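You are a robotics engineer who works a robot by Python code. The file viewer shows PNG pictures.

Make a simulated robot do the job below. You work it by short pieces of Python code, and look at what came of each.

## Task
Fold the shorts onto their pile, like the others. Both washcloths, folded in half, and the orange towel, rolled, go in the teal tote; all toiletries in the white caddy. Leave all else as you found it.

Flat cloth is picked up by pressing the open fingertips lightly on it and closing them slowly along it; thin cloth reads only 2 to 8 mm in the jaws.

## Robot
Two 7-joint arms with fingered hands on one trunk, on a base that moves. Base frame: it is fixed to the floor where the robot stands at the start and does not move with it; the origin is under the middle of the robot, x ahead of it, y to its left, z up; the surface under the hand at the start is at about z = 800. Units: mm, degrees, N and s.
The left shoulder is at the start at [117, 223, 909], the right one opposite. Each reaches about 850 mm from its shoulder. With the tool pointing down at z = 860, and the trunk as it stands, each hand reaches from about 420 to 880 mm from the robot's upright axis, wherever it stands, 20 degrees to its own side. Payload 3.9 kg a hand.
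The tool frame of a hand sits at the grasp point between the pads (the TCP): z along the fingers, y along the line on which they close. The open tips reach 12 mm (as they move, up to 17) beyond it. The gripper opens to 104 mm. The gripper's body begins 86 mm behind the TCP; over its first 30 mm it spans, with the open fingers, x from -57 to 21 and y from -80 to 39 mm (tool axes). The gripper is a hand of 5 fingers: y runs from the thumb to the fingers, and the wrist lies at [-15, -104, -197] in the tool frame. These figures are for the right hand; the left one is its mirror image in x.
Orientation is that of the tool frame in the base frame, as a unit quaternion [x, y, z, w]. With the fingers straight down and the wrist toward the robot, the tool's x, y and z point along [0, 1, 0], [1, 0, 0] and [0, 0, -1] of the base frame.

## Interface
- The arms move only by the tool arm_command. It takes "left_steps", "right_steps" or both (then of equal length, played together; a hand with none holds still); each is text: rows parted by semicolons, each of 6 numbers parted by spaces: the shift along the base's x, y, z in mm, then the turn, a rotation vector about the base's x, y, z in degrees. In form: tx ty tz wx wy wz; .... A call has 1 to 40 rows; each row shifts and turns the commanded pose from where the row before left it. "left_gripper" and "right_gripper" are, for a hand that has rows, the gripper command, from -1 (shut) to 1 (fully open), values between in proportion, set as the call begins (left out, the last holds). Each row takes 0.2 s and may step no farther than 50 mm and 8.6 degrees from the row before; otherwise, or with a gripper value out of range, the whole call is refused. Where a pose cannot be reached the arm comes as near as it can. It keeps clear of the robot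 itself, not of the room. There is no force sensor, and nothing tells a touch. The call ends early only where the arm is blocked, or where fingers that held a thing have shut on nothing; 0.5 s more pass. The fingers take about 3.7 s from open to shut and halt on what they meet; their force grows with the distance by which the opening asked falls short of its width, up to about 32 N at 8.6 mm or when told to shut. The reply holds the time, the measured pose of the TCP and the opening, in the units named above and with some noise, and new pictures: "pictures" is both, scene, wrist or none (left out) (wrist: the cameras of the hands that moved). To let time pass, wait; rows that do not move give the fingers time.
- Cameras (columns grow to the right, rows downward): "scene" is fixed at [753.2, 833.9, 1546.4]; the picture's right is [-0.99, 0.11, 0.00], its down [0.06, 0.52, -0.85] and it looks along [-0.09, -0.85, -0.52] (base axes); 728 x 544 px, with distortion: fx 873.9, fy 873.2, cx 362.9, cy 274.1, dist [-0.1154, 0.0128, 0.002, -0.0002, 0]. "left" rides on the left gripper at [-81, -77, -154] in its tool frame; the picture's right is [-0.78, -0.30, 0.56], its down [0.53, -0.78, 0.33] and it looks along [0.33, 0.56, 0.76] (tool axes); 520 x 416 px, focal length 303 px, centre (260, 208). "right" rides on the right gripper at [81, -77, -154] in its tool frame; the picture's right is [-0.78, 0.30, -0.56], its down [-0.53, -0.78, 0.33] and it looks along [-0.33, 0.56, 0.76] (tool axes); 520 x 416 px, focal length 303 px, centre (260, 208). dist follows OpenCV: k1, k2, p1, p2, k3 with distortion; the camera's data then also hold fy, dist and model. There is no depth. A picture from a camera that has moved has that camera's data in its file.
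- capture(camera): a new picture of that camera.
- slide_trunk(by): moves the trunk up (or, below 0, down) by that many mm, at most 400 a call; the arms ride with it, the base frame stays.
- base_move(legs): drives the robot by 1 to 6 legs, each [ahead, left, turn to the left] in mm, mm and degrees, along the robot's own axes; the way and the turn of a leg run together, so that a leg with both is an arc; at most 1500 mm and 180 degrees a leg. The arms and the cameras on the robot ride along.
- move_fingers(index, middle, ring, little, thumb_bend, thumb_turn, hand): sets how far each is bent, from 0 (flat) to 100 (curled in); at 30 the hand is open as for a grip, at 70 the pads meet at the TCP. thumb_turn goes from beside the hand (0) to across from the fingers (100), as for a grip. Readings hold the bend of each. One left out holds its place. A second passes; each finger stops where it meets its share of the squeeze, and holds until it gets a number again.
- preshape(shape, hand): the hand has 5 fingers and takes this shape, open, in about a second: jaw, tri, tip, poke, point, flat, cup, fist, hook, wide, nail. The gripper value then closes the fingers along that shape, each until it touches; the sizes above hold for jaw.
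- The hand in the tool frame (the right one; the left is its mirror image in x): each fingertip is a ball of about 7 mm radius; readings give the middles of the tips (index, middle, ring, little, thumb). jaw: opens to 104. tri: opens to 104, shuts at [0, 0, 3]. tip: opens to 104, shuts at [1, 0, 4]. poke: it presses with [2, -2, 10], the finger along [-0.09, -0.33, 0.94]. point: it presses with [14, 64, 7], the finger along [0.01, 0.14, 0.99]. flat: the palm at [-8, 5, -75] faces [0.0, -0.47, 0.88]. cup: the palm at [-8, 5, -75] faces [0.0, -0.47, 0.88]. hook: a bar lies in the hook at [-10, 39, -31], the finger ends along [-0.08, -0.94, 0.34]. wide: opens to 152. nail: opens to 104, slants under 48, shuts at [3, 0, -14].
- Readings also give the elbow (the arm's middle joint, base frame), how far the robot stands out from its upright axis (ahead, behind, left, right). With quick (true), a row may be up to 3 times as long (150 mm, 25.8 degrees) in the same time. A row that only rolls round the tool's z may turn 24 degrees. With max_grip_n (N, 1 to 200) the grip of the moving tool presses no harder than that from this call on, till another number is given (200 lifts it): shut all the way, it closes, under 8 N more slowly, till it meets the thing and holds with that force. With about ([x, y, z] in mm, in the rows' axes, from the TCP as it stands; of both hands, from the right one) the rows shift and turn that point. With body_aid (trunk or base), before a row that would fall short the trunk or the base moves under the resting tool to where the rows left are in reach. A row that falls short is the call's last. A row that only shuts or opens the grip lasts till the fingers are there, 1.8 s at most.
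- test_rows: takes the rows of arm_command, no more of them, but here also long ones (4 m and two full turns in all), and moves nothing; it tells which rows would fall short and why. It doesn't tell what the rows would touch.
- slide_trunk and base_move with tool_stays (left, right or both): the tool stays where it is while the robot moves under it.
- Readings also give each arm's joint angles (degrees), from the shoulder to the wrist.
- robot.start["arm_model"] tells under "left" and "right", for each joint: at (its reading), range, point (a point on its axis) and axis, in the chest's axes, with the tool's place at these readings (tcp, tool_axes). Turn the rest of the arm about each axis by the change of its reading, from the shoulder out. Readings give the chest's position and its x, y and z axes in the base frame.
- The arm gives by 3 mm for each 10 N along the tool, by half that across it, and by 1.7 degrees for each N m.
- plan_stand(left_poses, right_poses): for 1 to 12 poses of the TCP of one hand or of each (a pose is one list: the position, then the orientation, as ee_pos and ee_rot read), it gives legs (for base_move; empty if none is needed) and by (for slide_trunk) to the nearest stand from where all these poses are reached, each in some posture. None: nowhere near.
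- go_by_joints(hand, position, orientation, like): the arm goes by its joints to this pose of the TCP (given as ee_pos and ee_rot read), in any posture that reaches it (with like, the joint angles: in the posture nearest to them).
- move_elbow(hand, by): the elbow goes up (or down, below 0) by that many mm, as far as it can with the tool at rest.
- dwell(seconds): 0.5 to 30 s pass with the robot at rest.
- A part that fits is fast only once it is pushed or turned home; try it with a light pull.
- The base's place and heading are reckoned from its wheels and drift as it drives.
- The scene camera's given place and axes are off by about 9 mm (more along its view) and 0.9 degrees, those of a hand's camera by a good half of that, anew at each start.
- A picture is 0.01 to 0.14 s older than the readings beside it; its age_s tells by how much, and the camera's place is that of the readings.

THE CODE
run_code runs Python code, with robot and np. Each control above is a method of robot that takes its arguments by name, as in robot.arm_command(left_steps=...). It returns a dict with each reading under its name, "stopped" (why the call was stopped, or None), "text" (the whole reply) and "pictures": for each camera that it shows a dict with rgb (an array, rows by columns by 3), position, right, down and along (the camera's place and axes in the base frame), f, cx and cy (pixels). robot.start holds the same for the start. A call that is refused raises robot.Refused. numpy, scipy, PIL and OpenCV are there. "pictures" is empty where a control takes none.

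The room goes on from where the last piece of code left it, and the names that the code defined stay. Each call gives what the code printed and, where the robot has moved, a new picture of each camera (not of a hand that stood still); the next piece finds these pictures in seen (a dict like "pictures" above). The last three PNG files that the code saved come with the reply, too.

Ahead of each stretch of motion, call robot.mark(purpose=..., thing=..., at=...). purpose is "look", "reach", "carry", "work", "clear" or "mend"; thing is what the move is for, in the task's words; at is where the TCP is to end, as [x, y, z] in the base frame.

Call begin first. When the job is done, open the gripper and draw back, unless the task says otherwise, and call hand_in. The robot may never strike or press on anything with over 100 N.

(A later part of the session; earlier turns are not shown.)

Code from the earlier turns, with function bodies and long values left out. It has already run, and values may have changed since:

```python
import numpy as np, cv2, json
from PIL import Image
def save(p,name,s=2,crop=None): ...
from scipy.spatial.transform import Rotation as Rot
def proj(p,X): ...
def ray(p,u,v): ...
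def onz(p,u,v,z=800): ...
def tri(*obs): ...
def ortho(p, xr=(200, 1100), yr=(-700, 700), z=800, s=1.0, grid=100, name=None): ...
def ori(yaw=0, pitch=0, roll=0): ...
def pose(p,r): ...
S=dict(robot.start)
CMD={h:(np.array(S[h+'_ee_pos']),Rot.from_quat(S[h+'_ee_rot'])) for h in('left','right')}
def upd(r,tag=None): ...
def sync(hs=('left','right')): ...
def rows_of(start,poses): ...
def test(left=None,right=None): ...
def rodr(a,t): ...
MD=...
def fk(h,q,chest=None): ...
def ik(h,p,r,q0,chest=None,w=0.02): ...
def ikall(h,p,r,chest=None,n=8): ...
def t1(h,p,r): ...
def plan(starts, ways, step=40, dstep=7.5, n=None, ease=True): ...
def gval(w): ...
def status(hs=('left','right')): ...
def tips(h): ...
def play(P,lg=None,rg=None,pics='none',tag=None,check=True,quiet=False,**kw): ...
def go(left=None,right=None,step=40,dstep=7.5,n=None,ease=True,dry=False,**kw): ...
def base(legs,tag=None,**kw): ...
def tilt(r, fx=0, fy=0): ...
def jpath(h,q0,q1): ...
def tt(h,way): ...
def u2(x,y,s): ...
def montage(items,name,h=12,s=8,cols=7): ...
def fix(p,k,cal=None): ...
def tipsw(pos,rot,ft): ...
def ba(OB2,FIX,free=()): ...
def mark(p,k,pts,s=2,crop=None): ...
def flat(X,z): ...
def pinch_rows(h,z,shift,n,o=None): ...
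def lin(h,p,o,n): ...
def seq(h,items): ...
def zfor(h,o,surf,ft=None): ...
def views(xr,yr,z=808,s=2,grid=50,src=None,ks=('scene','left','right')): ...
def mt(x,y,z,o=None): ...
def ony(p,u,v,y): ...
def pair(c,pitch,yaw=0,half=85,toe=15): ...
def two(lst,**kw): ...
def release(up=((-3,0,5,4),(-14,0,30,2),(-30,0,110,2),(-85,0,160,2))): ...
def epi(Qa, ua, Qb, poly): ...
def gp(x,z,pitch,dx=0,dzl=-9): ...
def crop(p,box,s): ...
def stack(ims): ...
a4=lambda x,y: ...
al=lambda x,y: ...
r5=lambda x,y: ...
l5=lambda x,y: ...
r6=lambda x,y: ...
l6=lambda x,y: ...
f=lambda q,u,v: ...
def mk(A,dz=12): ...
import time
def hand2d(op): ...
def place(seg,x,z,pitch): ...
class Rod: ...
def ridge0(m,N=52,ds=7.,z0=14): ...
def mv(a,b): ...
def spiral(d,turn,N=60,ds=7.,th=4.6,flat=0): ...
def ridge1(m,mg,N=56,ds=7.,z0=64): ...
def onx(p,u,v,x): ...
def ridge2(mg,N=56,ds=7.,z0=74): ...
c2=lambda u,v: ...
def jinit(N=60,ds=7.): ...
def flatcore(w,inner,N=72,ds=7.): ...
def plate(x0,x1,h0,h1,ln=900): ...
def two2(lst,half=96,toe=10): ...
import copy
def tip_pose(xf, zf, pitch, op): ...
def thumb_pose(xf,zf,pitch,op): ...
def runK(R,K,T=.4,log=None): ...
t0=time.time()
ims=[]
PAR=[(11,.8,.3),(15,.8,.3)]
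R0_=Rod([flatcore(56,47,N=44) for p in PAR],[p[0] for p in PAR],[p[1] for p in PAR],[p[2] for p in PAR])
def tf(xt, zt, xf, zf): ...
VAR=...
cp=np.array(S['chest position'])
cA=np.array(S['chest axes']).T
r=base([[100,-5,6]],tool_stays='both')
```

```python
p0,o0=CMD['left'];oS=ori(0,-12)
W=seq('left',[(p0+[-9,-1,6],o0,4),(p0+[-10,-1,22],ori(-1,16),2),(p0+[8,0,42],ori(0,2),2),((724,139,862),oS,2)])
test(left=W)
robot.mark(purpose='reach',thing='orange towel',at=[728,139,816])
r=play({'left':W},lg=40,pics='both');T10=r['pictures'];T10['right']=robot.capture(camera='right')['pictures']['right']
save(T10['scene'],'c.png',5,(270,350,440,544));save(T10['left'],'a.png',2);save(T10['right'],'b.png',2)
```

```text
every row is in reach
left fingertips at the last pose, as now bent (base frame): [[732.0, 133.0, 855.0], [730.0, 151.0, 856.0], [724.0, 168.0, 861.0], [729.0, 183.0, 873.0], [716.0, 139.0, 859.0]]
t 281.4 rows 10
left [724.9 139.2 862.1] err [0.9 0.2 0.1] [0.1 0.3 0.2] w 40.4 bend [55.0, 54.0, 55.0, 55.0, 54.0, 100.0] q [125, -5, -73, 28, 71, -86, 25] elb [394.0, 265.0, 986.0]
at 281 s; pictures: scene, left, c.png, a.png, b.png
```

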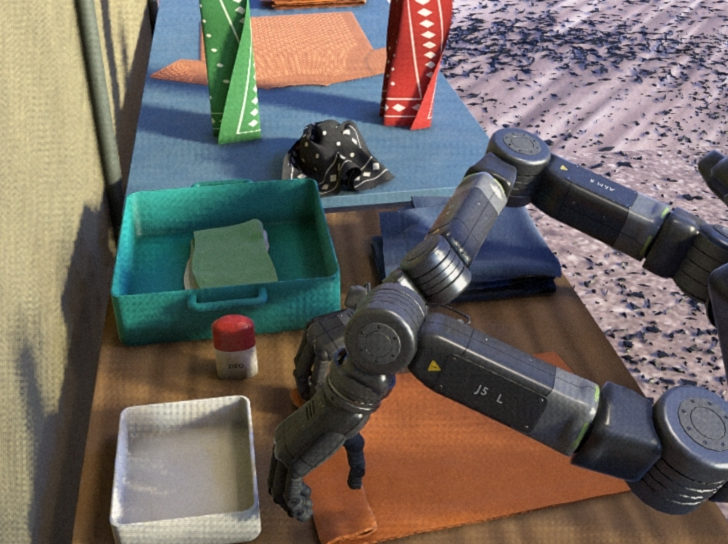

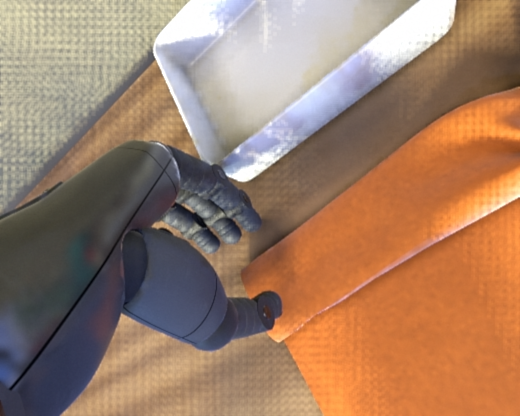

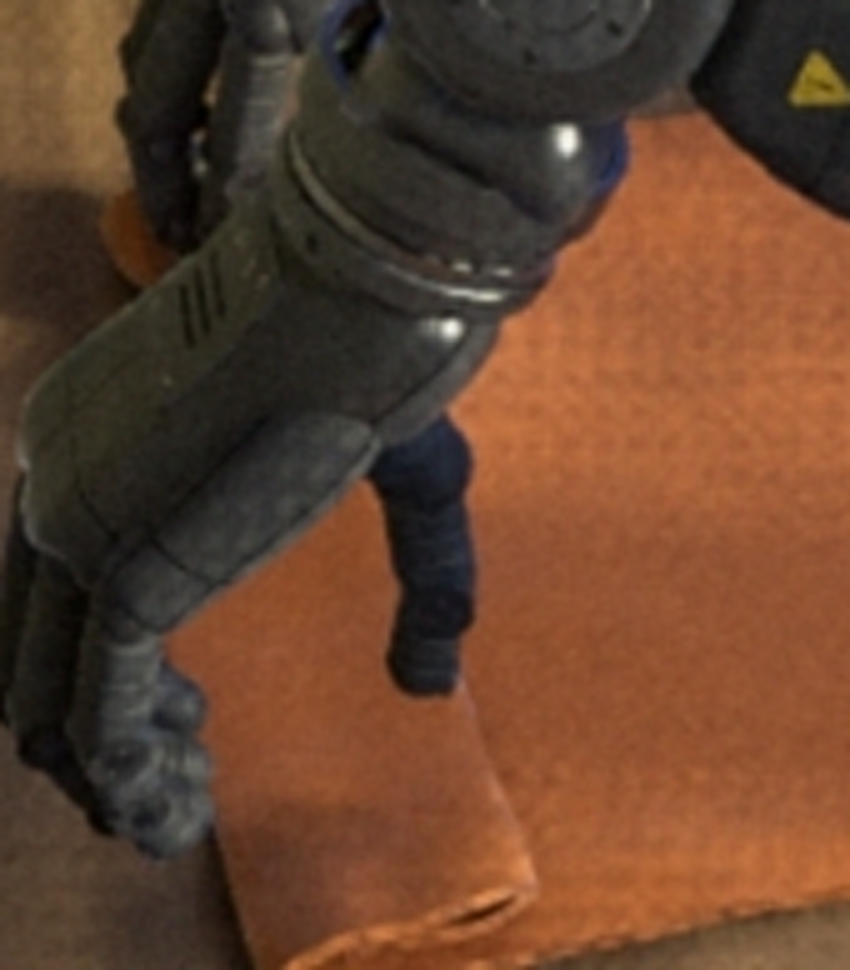

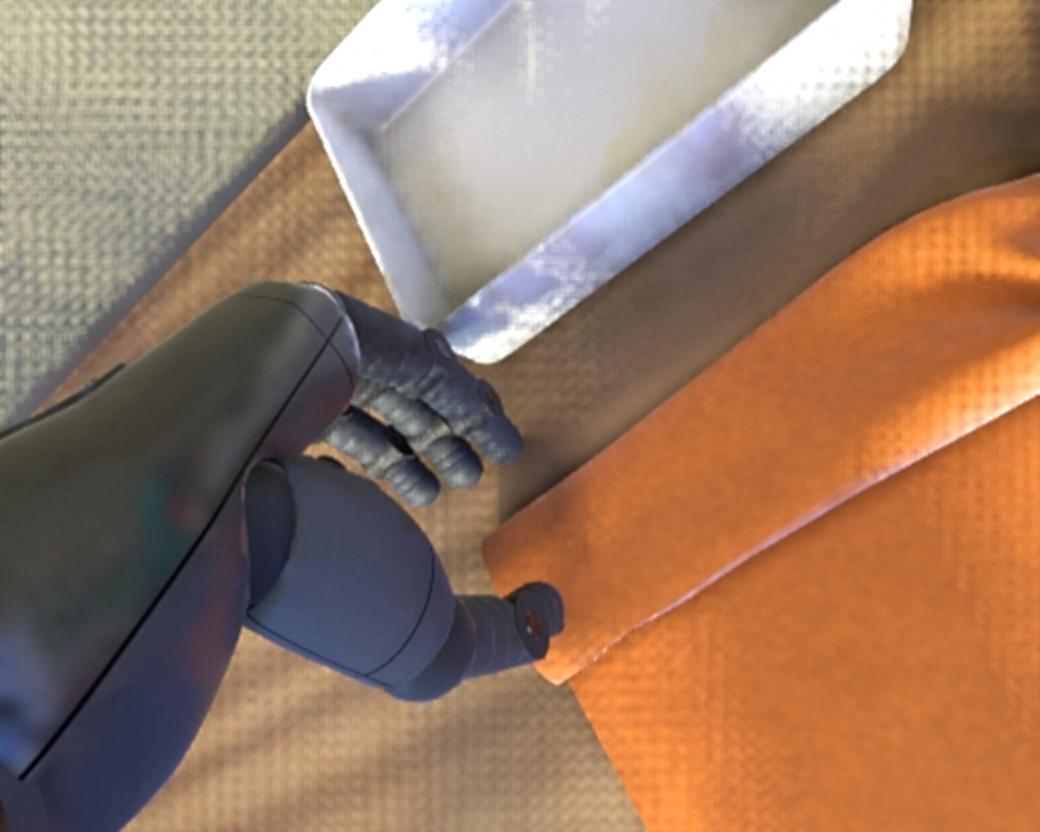

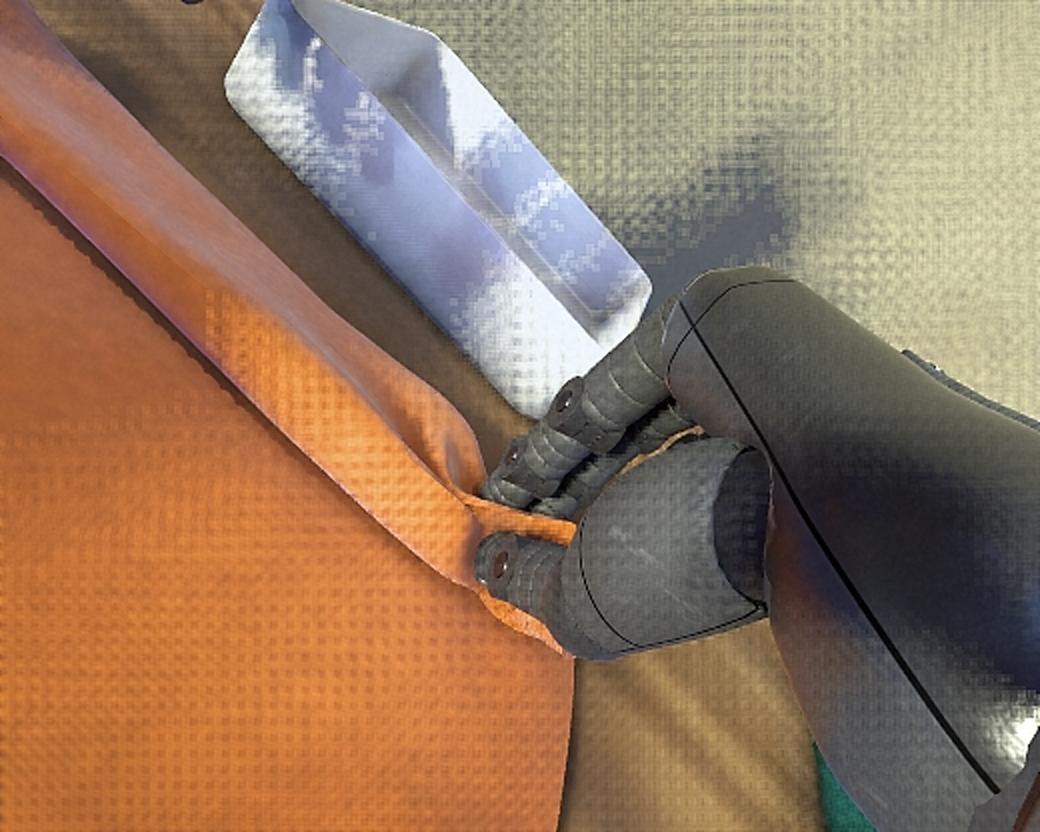

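```python
p0,o0=CMD['right'];oSr=ori(14,-12)
W=seq('right',[(p0+[-12,-2,6],o0,4),(p0+[-20,-3,22],ori(17,16),2),(p0+[0,-3,44],ori(15,2),2),((742,-52,864),oSr,2)])
test(right=W)
robot.mark(purpose='reach',thing='orange towel',at=[746,-52,816])
r=play({'right':W},rg=40,pics='both');T11=r['pictures'];T11['left']=robot.capture(camera='left')['pictures']['left']
L11,R11=fix(T11['left'],'L'),fix(T11['right'],'R')
ortho(L11,(620,830),(-150,220),z=810,s=3,grid=25,name='a.png');ortho(R11,(620,830),(-150,220),z=810,s=3,grid=25,name='b.png')
```

```text
every row is in reach
right fingertips at the last pose, as now bent (base frame): [[745.0, -46.0, 859.0], [749.0, -61.0, 857.0], [750.0, -79.0, 864.0], [757.0, -91.0, 875.0], [730.0, -56.0, 864.0]]
t 284.6 rows 10
right [743.3 -51.6 863.7] err [ 1.3  0.4 -0.3] [-0.1  0.  -0.1] w 40.4 bend [54.0, 54.0, 55.0, 55.0, 55.0, 100.0] q [134, 20, -103, 49, 100, -76, 20] elb [425.0, -230.0, 1023.0]
at 285 s; pictures: scene, right, a.png, b.png
```

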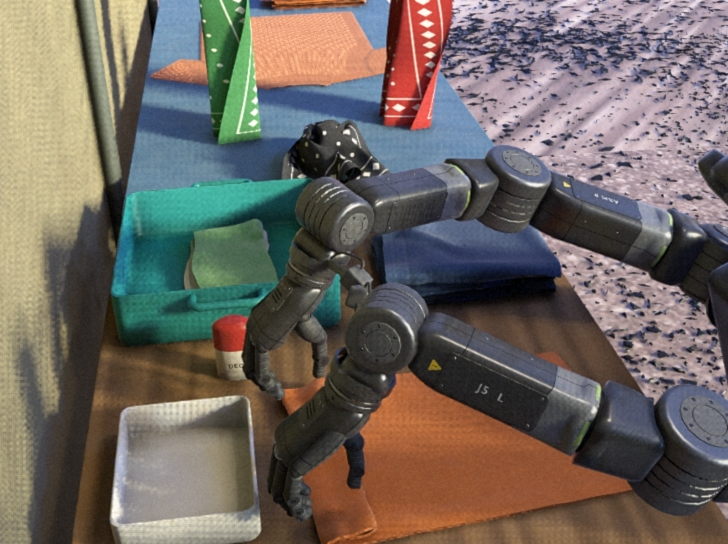

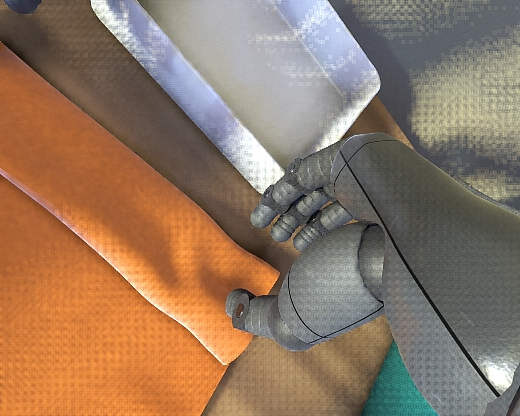

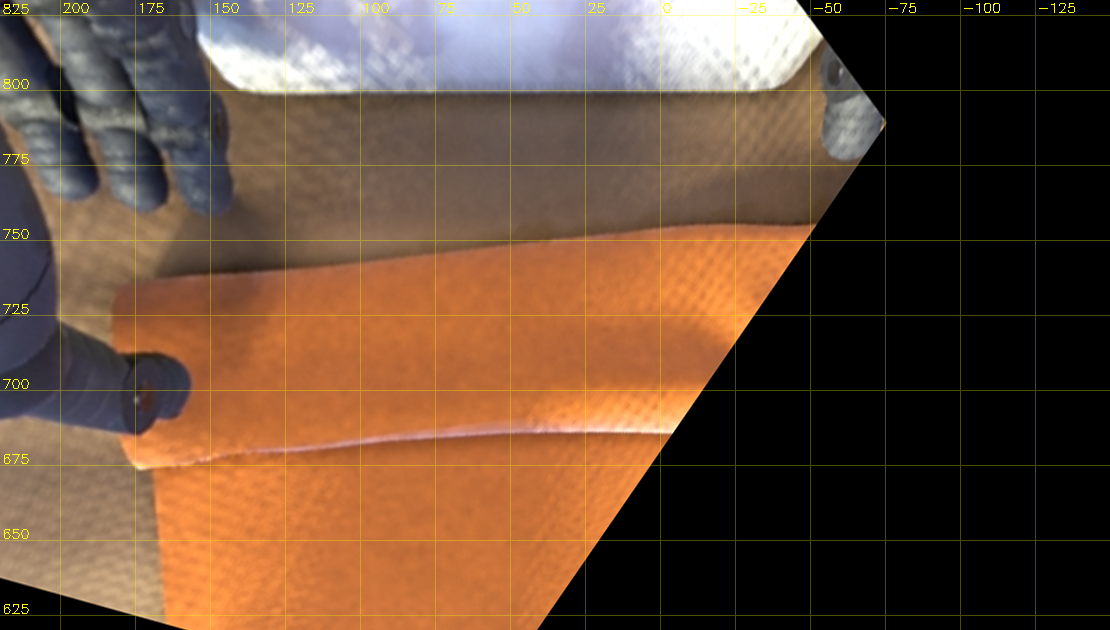

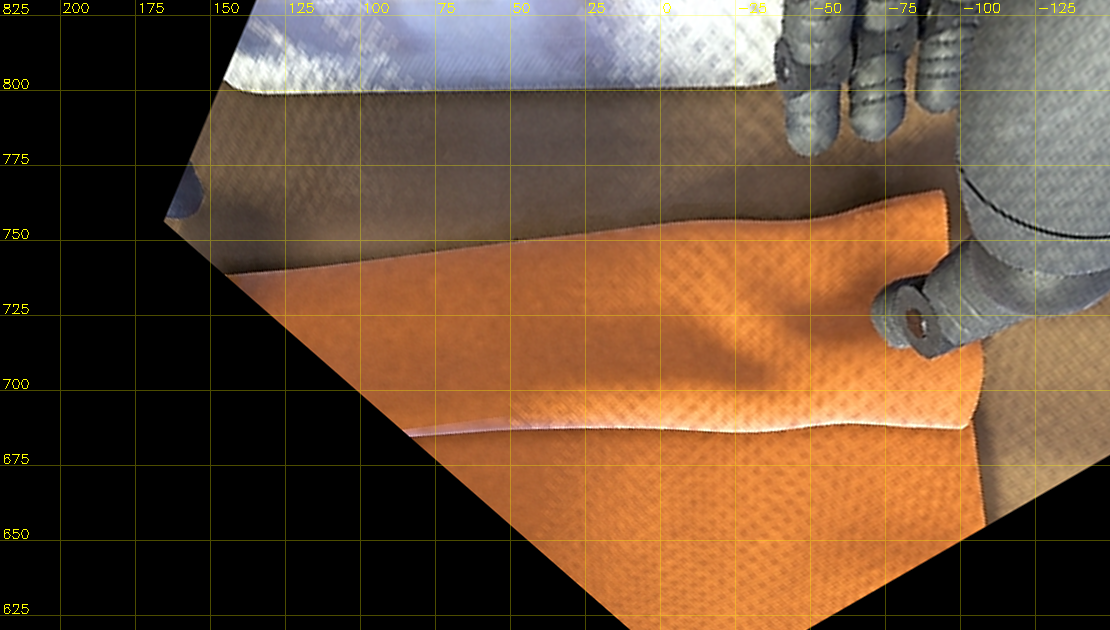

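```python
class RodP(Rod):
    def __init__(s,*a,ay=.45,**k):
        super().__init__(*a,**k);s.ay=np.broadcast_to(np.array(ay,float),(s.B,))[:,None].copy();s.rest=np.zeros((s.B,s.N-2))
    def run(s,T,hand=None,dt=2e-4):
        B,N=s.B,s.N;X=s.X;V=s.V;n=int(T/dt);k=3e6;kc=1.5e6;th=s.th
        I,J=np.meshgrid(np.arange(N),np.arange(N-1),indexing='ij');far=(np.abs(I-J-.5)>2)
        Xf=X.reshape(-1,2);Vf=V.reshape(-1,2);M=B*N;mt=np.repeat(s.mt,N)
        def acc(idx,f): return np.stack([np.bincount(idx,f[:,0],M),np.bincount(idx,f[:,1],M)],-1)
        for it in range(n):
            if it%25==0:
                mid=(X[:,1:]+X[:,:-1])/2
                d=np.linalg.norm(X[:,:,None]-mid[:,None],axis=-1);b,i,j=np.nonzero((d<th+s.ds*.5+3)&far)
                pi=b*N+i;pj=b*N+j;pm=s.mcc[b]
                if hand:
                    H0=hand(it/n);HV=(hand(min(1,(it+25)/n))-H0)/(25*dt)
                    a=H0[:,0];e=H0[:,1]-a;t=np.clip(((Xf[:,None]-a)*e).sum(-1)/(e*e).sum(-1),0,1)
                    hi,hs=np.nonzero(np.linalg.norm(Xf[:,None]-a-t[...,None]*e,axis=-1)<7+th/2+3)
            E=X[:,1:]-X[:,:-1];l=np.sqrt((E*E).sum(-1));Tn=E/l[...,None];dV=V[:,1:]-V[:,:-1]
            Nn=np.stack([-Tn[...,1],Tn[...,0]],-1)
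            ang=np.arctan2(Tn[:,:-1,0]*Tn[:,1:,1]-Tn[:,:-1,1]*Tn[:,1:,0],(Tn[:,:-1]*Tn[:,1:]).sum(-1))
            s.rest=np.clip(s.rest,ang-s.ay,ang+s.ay)
            w=(dV*Nn).sum(-1)/l;m=np.zeros((B,N));m[:,1:-1]=s.kb[:,None]*s.ds**2*(ang-.75*s.rest)+3000*(w[:,1:]-w[:,:-1])
            f=(k*(l-s.ds)+300*(dV*Tn).sum(-1))[...,None]*Tn+((m[:,:-1]-m[:,1:])/l)[...,None]*Nn
            F=-3*V;F[:,:-1]+=f;F[:,1:]-=f;F[...,1]-=9810
            Ff=F.reshape(-1,2)
            Ng=np.maximum(0,(kc*(th/2-Xf[:,1])-400*Vf[:,1]))*(Xf[:,1]<th/2);Ff[:,1]+=Ng
            a=Xf[pj];e=Xf[pj+1]-a;t=np.clip(((Xf[pi]-a)*e).sum(-1)/(e*e).sum(-1),0,1)[:,None];d=Xf[pi]-a-t*e;dl=np.sqrt((d*d).sum(-1));c=dl<th
            ci,cj,t,nn=pi[c],pj[c],t[c],d[c]/dl[c,None];rv=Vf[ci]-(1-t)*Vf[cj]-t*Vf[cj+1]
            Nc=np.maximum(0,.5*kc*(th-dl[c])-100*(rv*nn).sum(-1));idx=np.r_[ci,cj,cj+1];g=Nc[:,None]*nn
            Ff+=acc(idx,np.r_[g,-(1-t)*g,-t*g])
            if hand:
                H=H0+HV*((it%25)*dt);a=H[hs,0];e=H[hs,1]-a;u=np.clip(((Xf[hi]-a)*e).sum(-1)/(e*e).sum(-1),0,1)[:,None];d=Xf[hi]-a-u*e;dh=np.sqrt((d*d).sum(-1));q=dh<7+th/2
                qi=hi[q];hn=d[q]/dh[q,None];hv=((1-u)*HV[hs,0]+u*HV[hs,1])[q];Nh=np.maximum(0,kc*np.minimum(1.,7+th/2-dh[q])-200*((Vf[qi]-hv)*hn).sum(-1));Ff+=acc(qi,Nh[:,None]*hn)
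            V+=F*dt
            tt_=np.stack([-nn[:,1],nn[:,0]],-1);vt=((Vf[ci]-(1-t)*Vf[cj]-t*Vf[cj+1])*tt_).sum(-1);lim=pm[c]*Nc*dt
            g=-np.clip(.3*vt,-lim,lim)[:,None]*tt_;Vf+=acc(idx,np.r_[g,-(1-t)*g,-t*g])
            if hand:
                ht=np.stack([-hn[:,1],hn[:,0]],-1);vt=((Vf[qi]-hv)*ht).sum(-1);lim=s.mh*Nh*dt;Vf+=acc(qi,-np.clip(.6*vt,-lim,lim)[:,None]*ht)
            lim=mt*Ng*dt;Vf[:,0]-=np.clip(Vf[:,0],-lim,lim)
            X+=V*dt
        s.log.append((X.copy(),hand(1) if hand else None))
t0=time.time();ims=[]
PAR=[(10,3.),(13,.45),(13,.25)]
R0_=RodP([flatcore(66,48,N=48) for p in PAR],[p[0] for p in PAR],.8,.3,ay=[p[1] for p in PAR]);R0_.run(.3);R0_.log=[];print(R0_.X[...,0].max(1))
for xt,end in((-30,-52),(-30,-66),(-38,-62)):
    R=copy.deepcopy(R0_);K=[tf(*v) for v in[(xt,20,14,7),(xt,20,-2,7),(xt,21,xt+24,20)]];a=K[0];c=K[-1]
    K=[(a[0],a[1]+22,a[2],a[3])]+K+[(c[0]-12,c[1]+12,15,c[3]),(end+8,38,30,c[3]),(end,33,35,c[3]),(end-14,41,32,34),(end-22,65,20,34)]
    runK(R,K,.3,log=[0,2,3,4,5,6,7]);R.run(.5);print(xt,end,R.turn());R.show('a.png',xr=(-120,25),h=70,sc=1.1);ims.append(np.array(Image.open('a.png')))
Image.fromarray(np.vstack(ims)).save('a.png');print(time.time()-t0)
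```

```text
[ 0.12711582 -0.00294215  0.33817559]
-30 -52 [360. 361. 360.]
-30 -66 [360. 370. 360.]
-38 -62 [360. 363. 360.]
20.649399995803833
at 285 s; pictures: a.png
```

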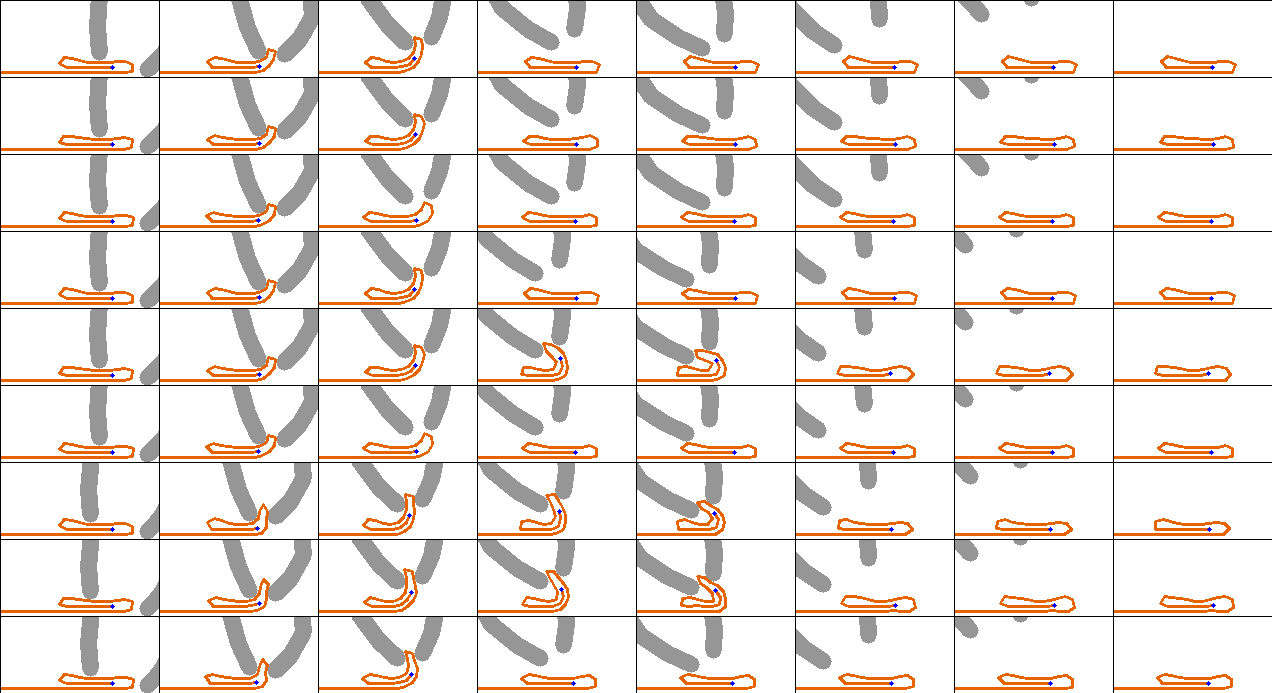

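```python
t0=time.time();ims=[]
PAR=[(10,3.),(13,.45),(13,.25)]
R0_=RodP([flatcore(68,49,N=48) for p in PAR],[p[0] for p in PAR],.8,.3,ay=[p[1] for p in PAR]);R0_.run(.3);R0_.log=[];print(R0_.X[...,0].max(1))
xt=-40
Rp=copy.deepcopy(R0_);K=[tf(*v) for v in[(xt,20,14,7),(xt,20,-4,7),(xt,20,xt+22,14)]];a=K[0];c=K[-1]
K=[(a[0],a[1]+22,a[2],a[3])]+K;runK(Rp,K,.3,log=[2]);print(np.round(K))
for end,zz in((-72,36),(-84,35),(-96,34)):
    R=copy.deepcopy(Rp)
    K=[c,(c[0]-12,c[1]+18,10,c[3]),(end+14,zz+8,30,c[3]),(end,zz,38,c[3]),(end-16,zz+6,36,28),(end-34,zz+8,34,28),(end-40,65,20,34)]
    runK(R,K,.3);R.run(.5);print(end,R.turn());R.show('a.png',xr=(-135,10),h=70,sc=1.1);ims.append(np.array(Image.open('a.png')))
Image.fromarray(np.vstack(ims)).save('a.png');print(time.time()-t0)
```

```text
[1.53526044 2.34043637 2.20004779]
[[-13.  37. -15.  42.]
 [-13.  15. -15.  42.]
 [-21.  15. -22.  24.]
 [-28.  19. -18.   9.]]
-72 [360. 360. 360.]
-84 [550. 518. 513.]
-96 [551. 542. 530.]
18.161112308502197
at 285 s; pictures: a.png
```

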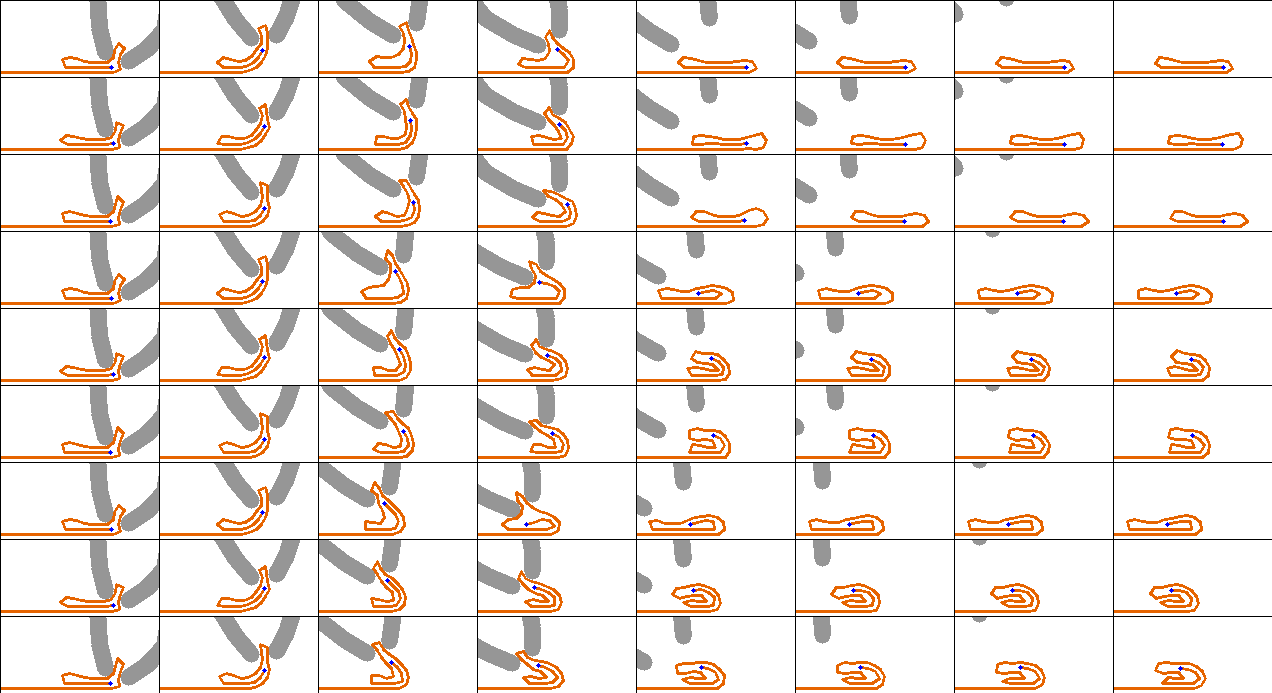

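```python
S11=fix(T11['scene'],'S')
save(T11['left'],'a.png',2);save(T11['right'],'b.png',2);save(T11['scene'],'c.png',4,(190,300,400,544))
print('rim scene',[onz(S11,*u,853).round() for u in[(250,402),(254,450),(259,510)]])
for u,y in[((270,480),150),((273,460),150),((275,432),150)]:print('knuckle L',ony(S11,*u,y).round())
print(tips('left').round(),tips('right').round())
```

```text
rim scene [array([805.,  -1., 853.]), array([800.,  86., 853.]), array([796., 180., 853.])]
knuckle L [782. 150. 867.]
knuckle L [777. 150. 896.]
knuckle L [772. 150. 936.]
[[751. 133. 853.]
 [751. 149. 852.]
 [753. 166. 857.]
 [756. 181. 868.]
 [697. 139. 864.]] [[767. -40. 854.]
 [771. -56. 854.]
 [777. -71. 858.]
 [784. -84. 871.]
 [717. -59. 866.]]
at 285 s; pictures: a.png, b.png, c.png
```

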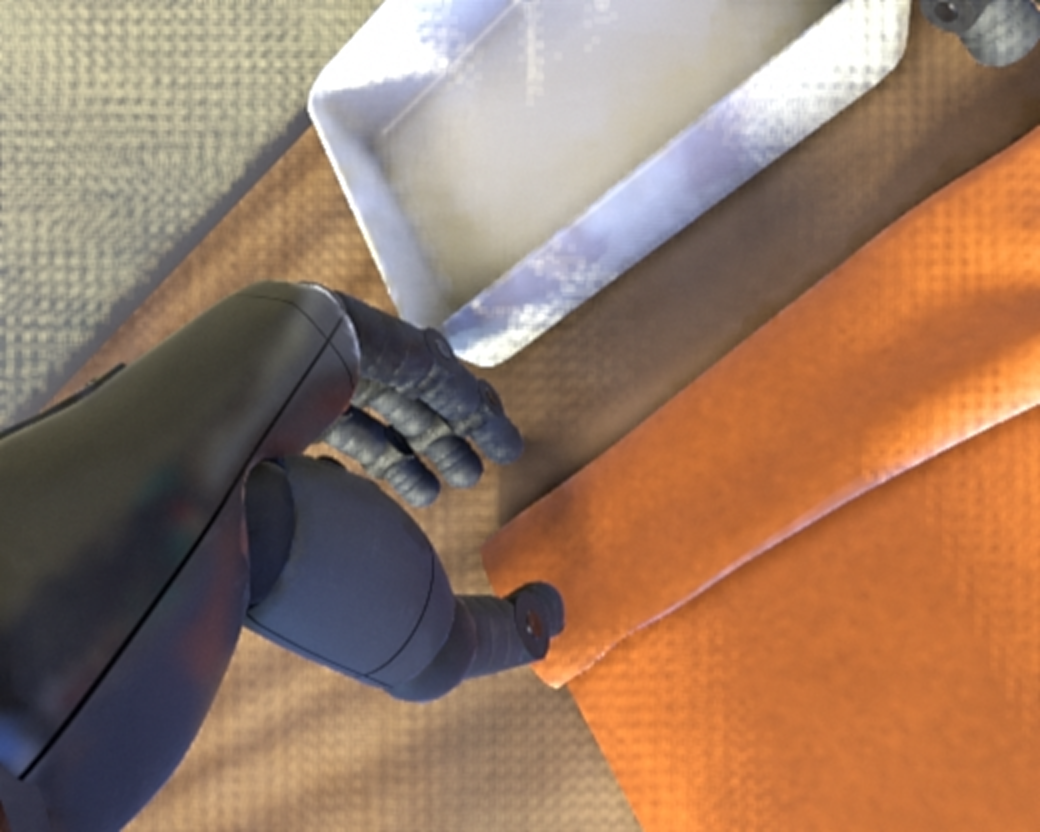

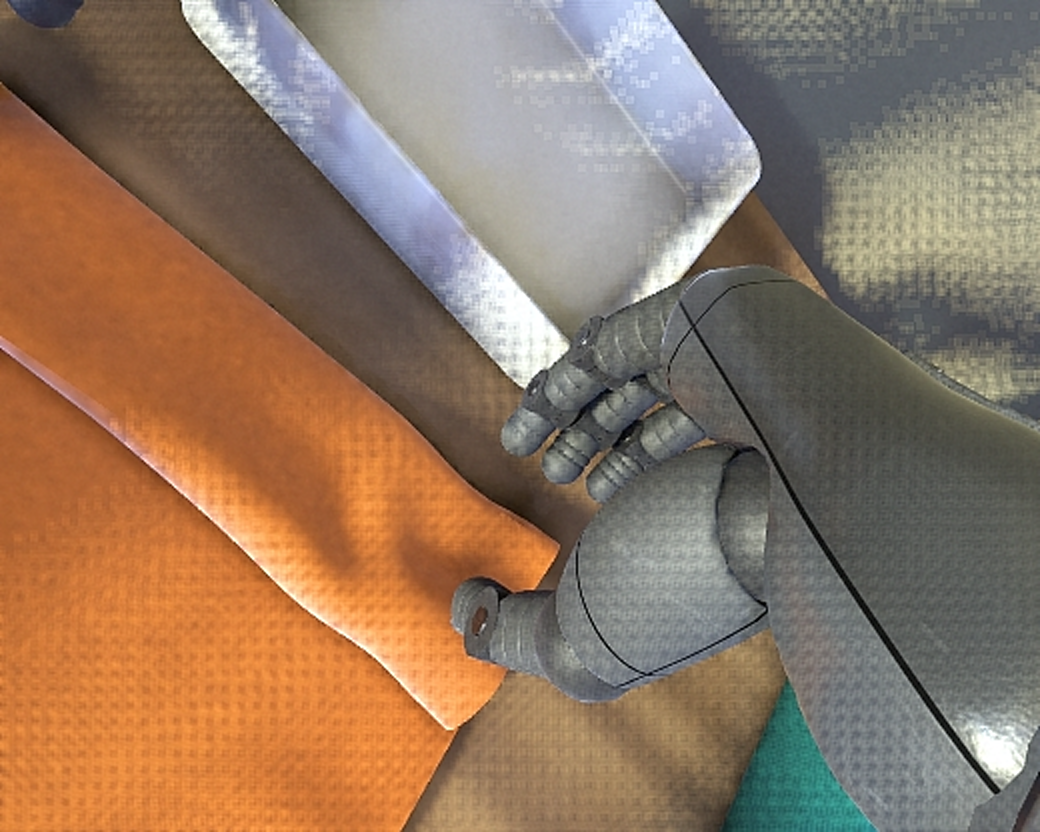

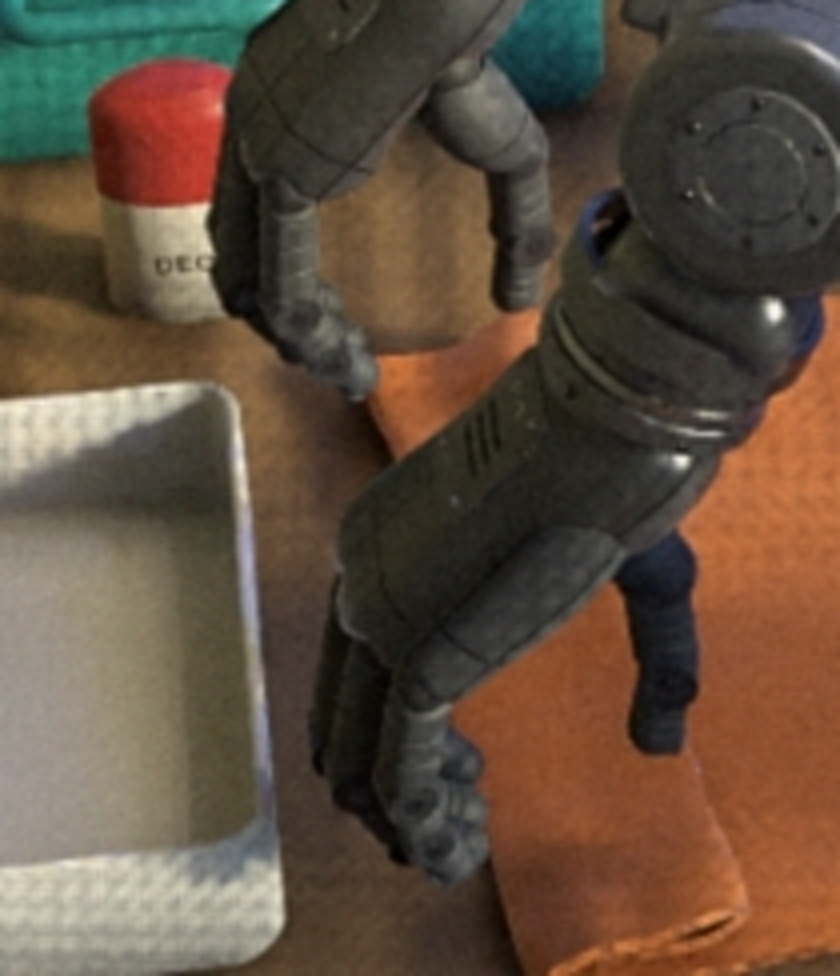

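```python
def hp(F,u,z,pitch,yaw,toe=(-9,5)):
    # poses of both hands, u mm beyond the reference points F along the towel's direction
    Z=Rot.from_euler('z',yaw,degrees=True);d=Z.apply([1,0,0]);z=np.broadcast_to(z,(2,));u=np.broadcast_to(u,(2,))
    return [(np.array([F[i][0],F[i][1],z[i]])+d*u[i],Z*tilt(ori(toe[i]),pitch)) for i in(0,1)]
def hseq(F,yaw,items,**k):
    a=[(hp(F,u,z,p,yaw,**k),n) for u,z,p,n in items]
    return {h:seq(h,[(w[i][0],w[i][1],n) for w,n in a]) for i,h in enumerate(('left','right'))}
F2=[(739,138),(759,-58)];YW=5.5
P=hseq(F2,YW,[(-13,830,-10,2),(-13,813.5,-10,2)])
Pall=hseq(F2,YW,[(-13,830,-10,2),(-13,813.5,-10,2),(-21,813.5,-15,3),(-29,817,-12,3),(-42,837,8,3),(-76,843,28,3),(-90,834,34,2)])
test(**Pall)
r=play(P,pics='both');T12=r['pictures'];print(tips('left').round(),tips('right').round())
save(T12['left'],'a.png',2);save(T12['right'],'b.png',2);save(T12['scene'],'c.png',4,(190,300,400,544))
```

```text
every row is in reach
left fingertips at the last pose, as now bent (base frame): [[674.0, 122.0, 845.0], [676.0, 139.0, 847.0], [674.0, 156.0, 852.0], [669.0, 169.0, 863.0], [628.0, 132.0, 816.0]]
right fingertips at the last pose, as now bent (base frame): [[694.0, -56.0, 846.0], [697.0, -73.0, 847.0], [698.0, -88.0, 851.0], [694.0, -104.0, 863.0], [649.0, -71.0, 816.0]]
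t 285.7 rows 4
left [726.2 136.8 816.2] err [0.1 0.  2.7] [-0.1 -0.1 -0.1] w 40.4 bend [55.0, 54.0, 55.0, 55.0, 54.0, 100.0] q [120, 2, -76, 42, 72, -80, 30] elb [399.0, 307.0, 955.0]
right [747.4 -58.7 816.1] err [1.3 0.5 2.6] [ 0.1 -0.4  0. ] w 40.4 bend [55.0, 55.0, 55.0, 55.0, 54.0, 100.0] q [132, 25, -106, 57, 97, -69, 28] elb [425.0, -254.0, 1006.0]
[[752. 130. 808.]
 [753. 146. 807.]
 [755. 163. 811.]
 [759. 177. 822.]
 [698. 139. 817.]] [[772. -48. 808.]
 [775. -65. 808.]
 [780. -80. 811.]
 [785. -94. 824.]
 [720. -64. 818.]]
at 286 s; pictures: scene, right, left, a.png, b.png, c.png
```

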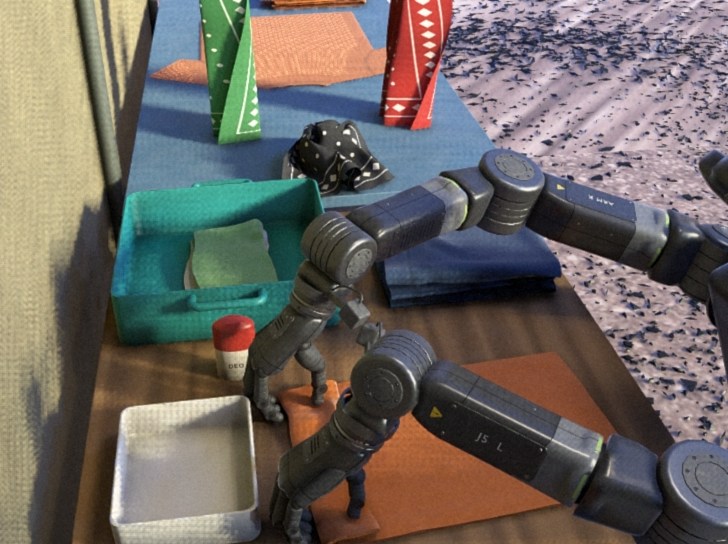

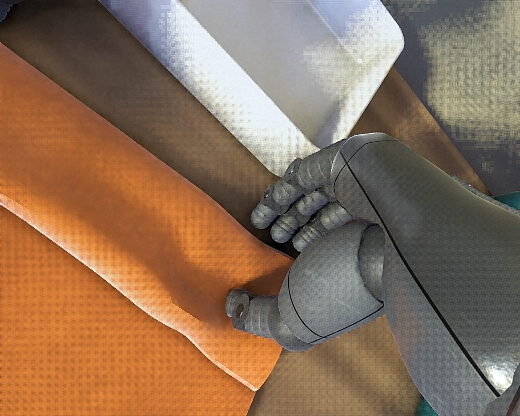

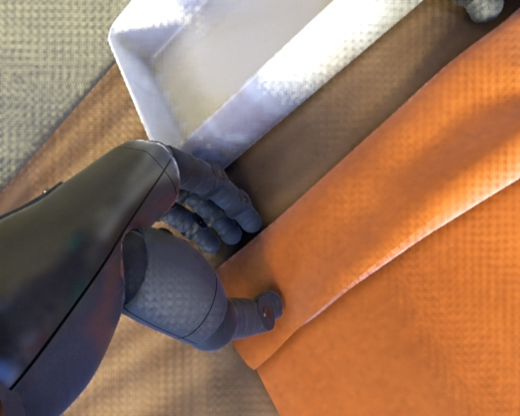

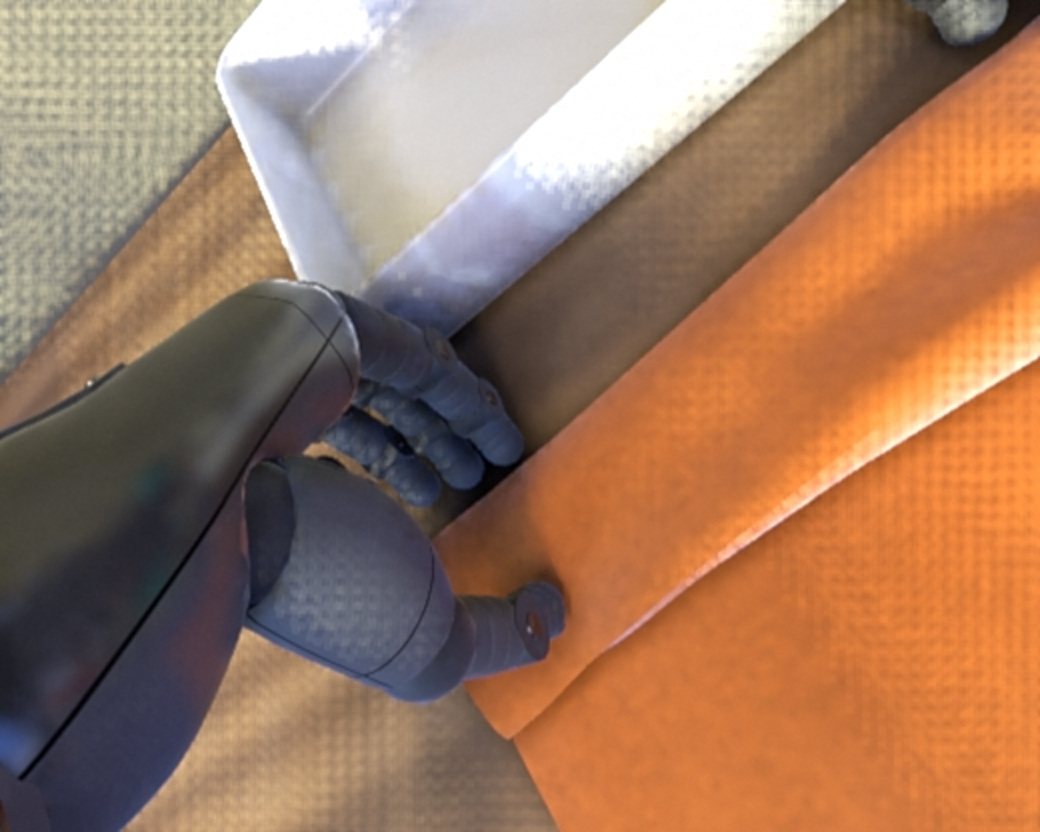

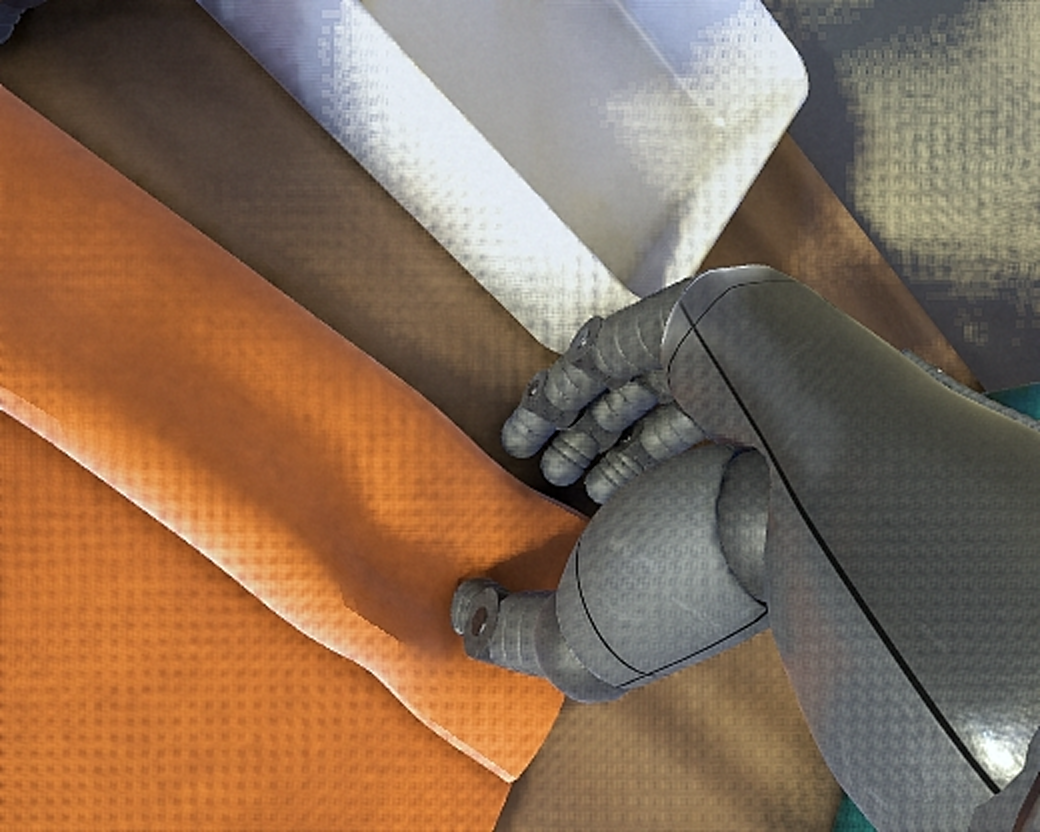

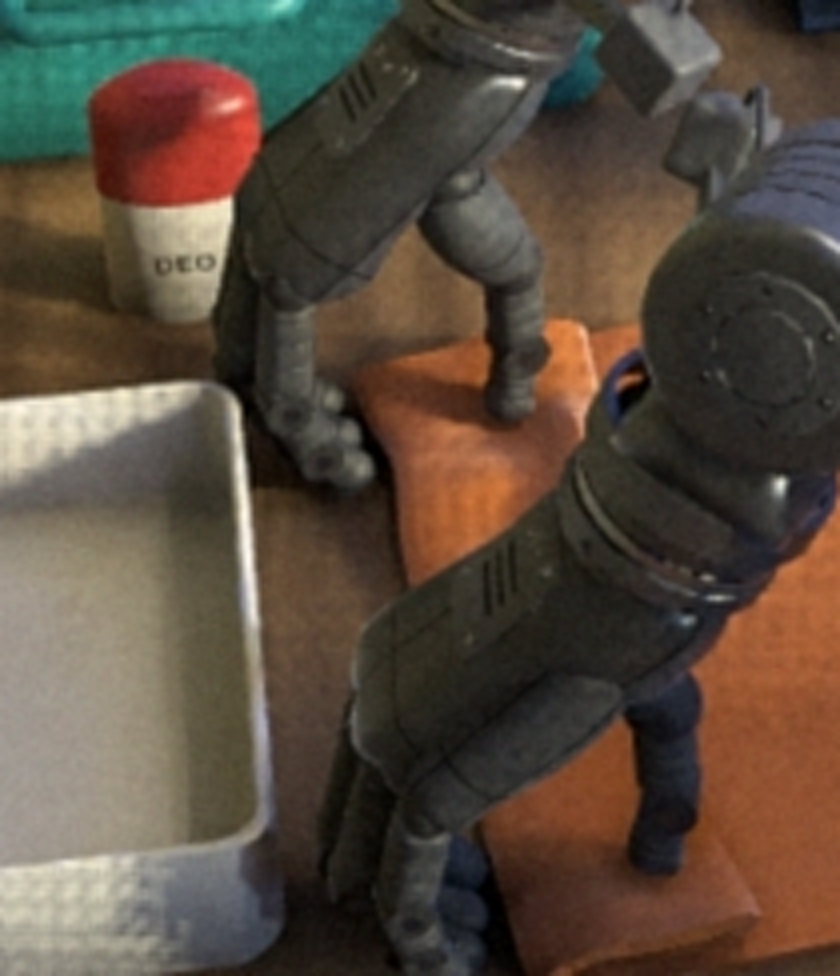

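```python
robot.mark(purpose='work',thing='orange towel',at=[660,40,834])
P=hseq(F2,YW,[(-21,813,-14,3),(-29,814.5,-12,3),(-30,816,-10,3),(-40,833,4,3)])
r=play(P,lg=0,rg=0,max_grip_n=12,pics='both');T13=r['pictures']
save(T13['left'],'a.png',2);save(T13['right'],'b.png',2);save(T13['scene'],'c.png',4,(220,300,430,544))
```

```text
t 289.3 rows 12
left [699.8 135.4 833.1] err [0.6 1.2 0.1] [-0.3  0.3 -0.2] w 0.0 bend [70.0, 69.0, 71.0, 72.0, 68.0, 100.0] q [120, 15, -79, 73, 62, -77, 49] elb [385.0, 377.0, 952.0]
right [720.6 -61.2 832.8] err [ 1.4  0.6 -0.2] [ 0.1  0.  -0. ] w 0.0 bend [69.0, 71.0, 72.0, 72.0, 69.0, 100.0] q [138, 36, -109, 83, 81, -59, 48] elb [393.0, -315.0, 1023.0]
at 289 s; pictures: scene, right, left, a.png, b.png, c.png
```

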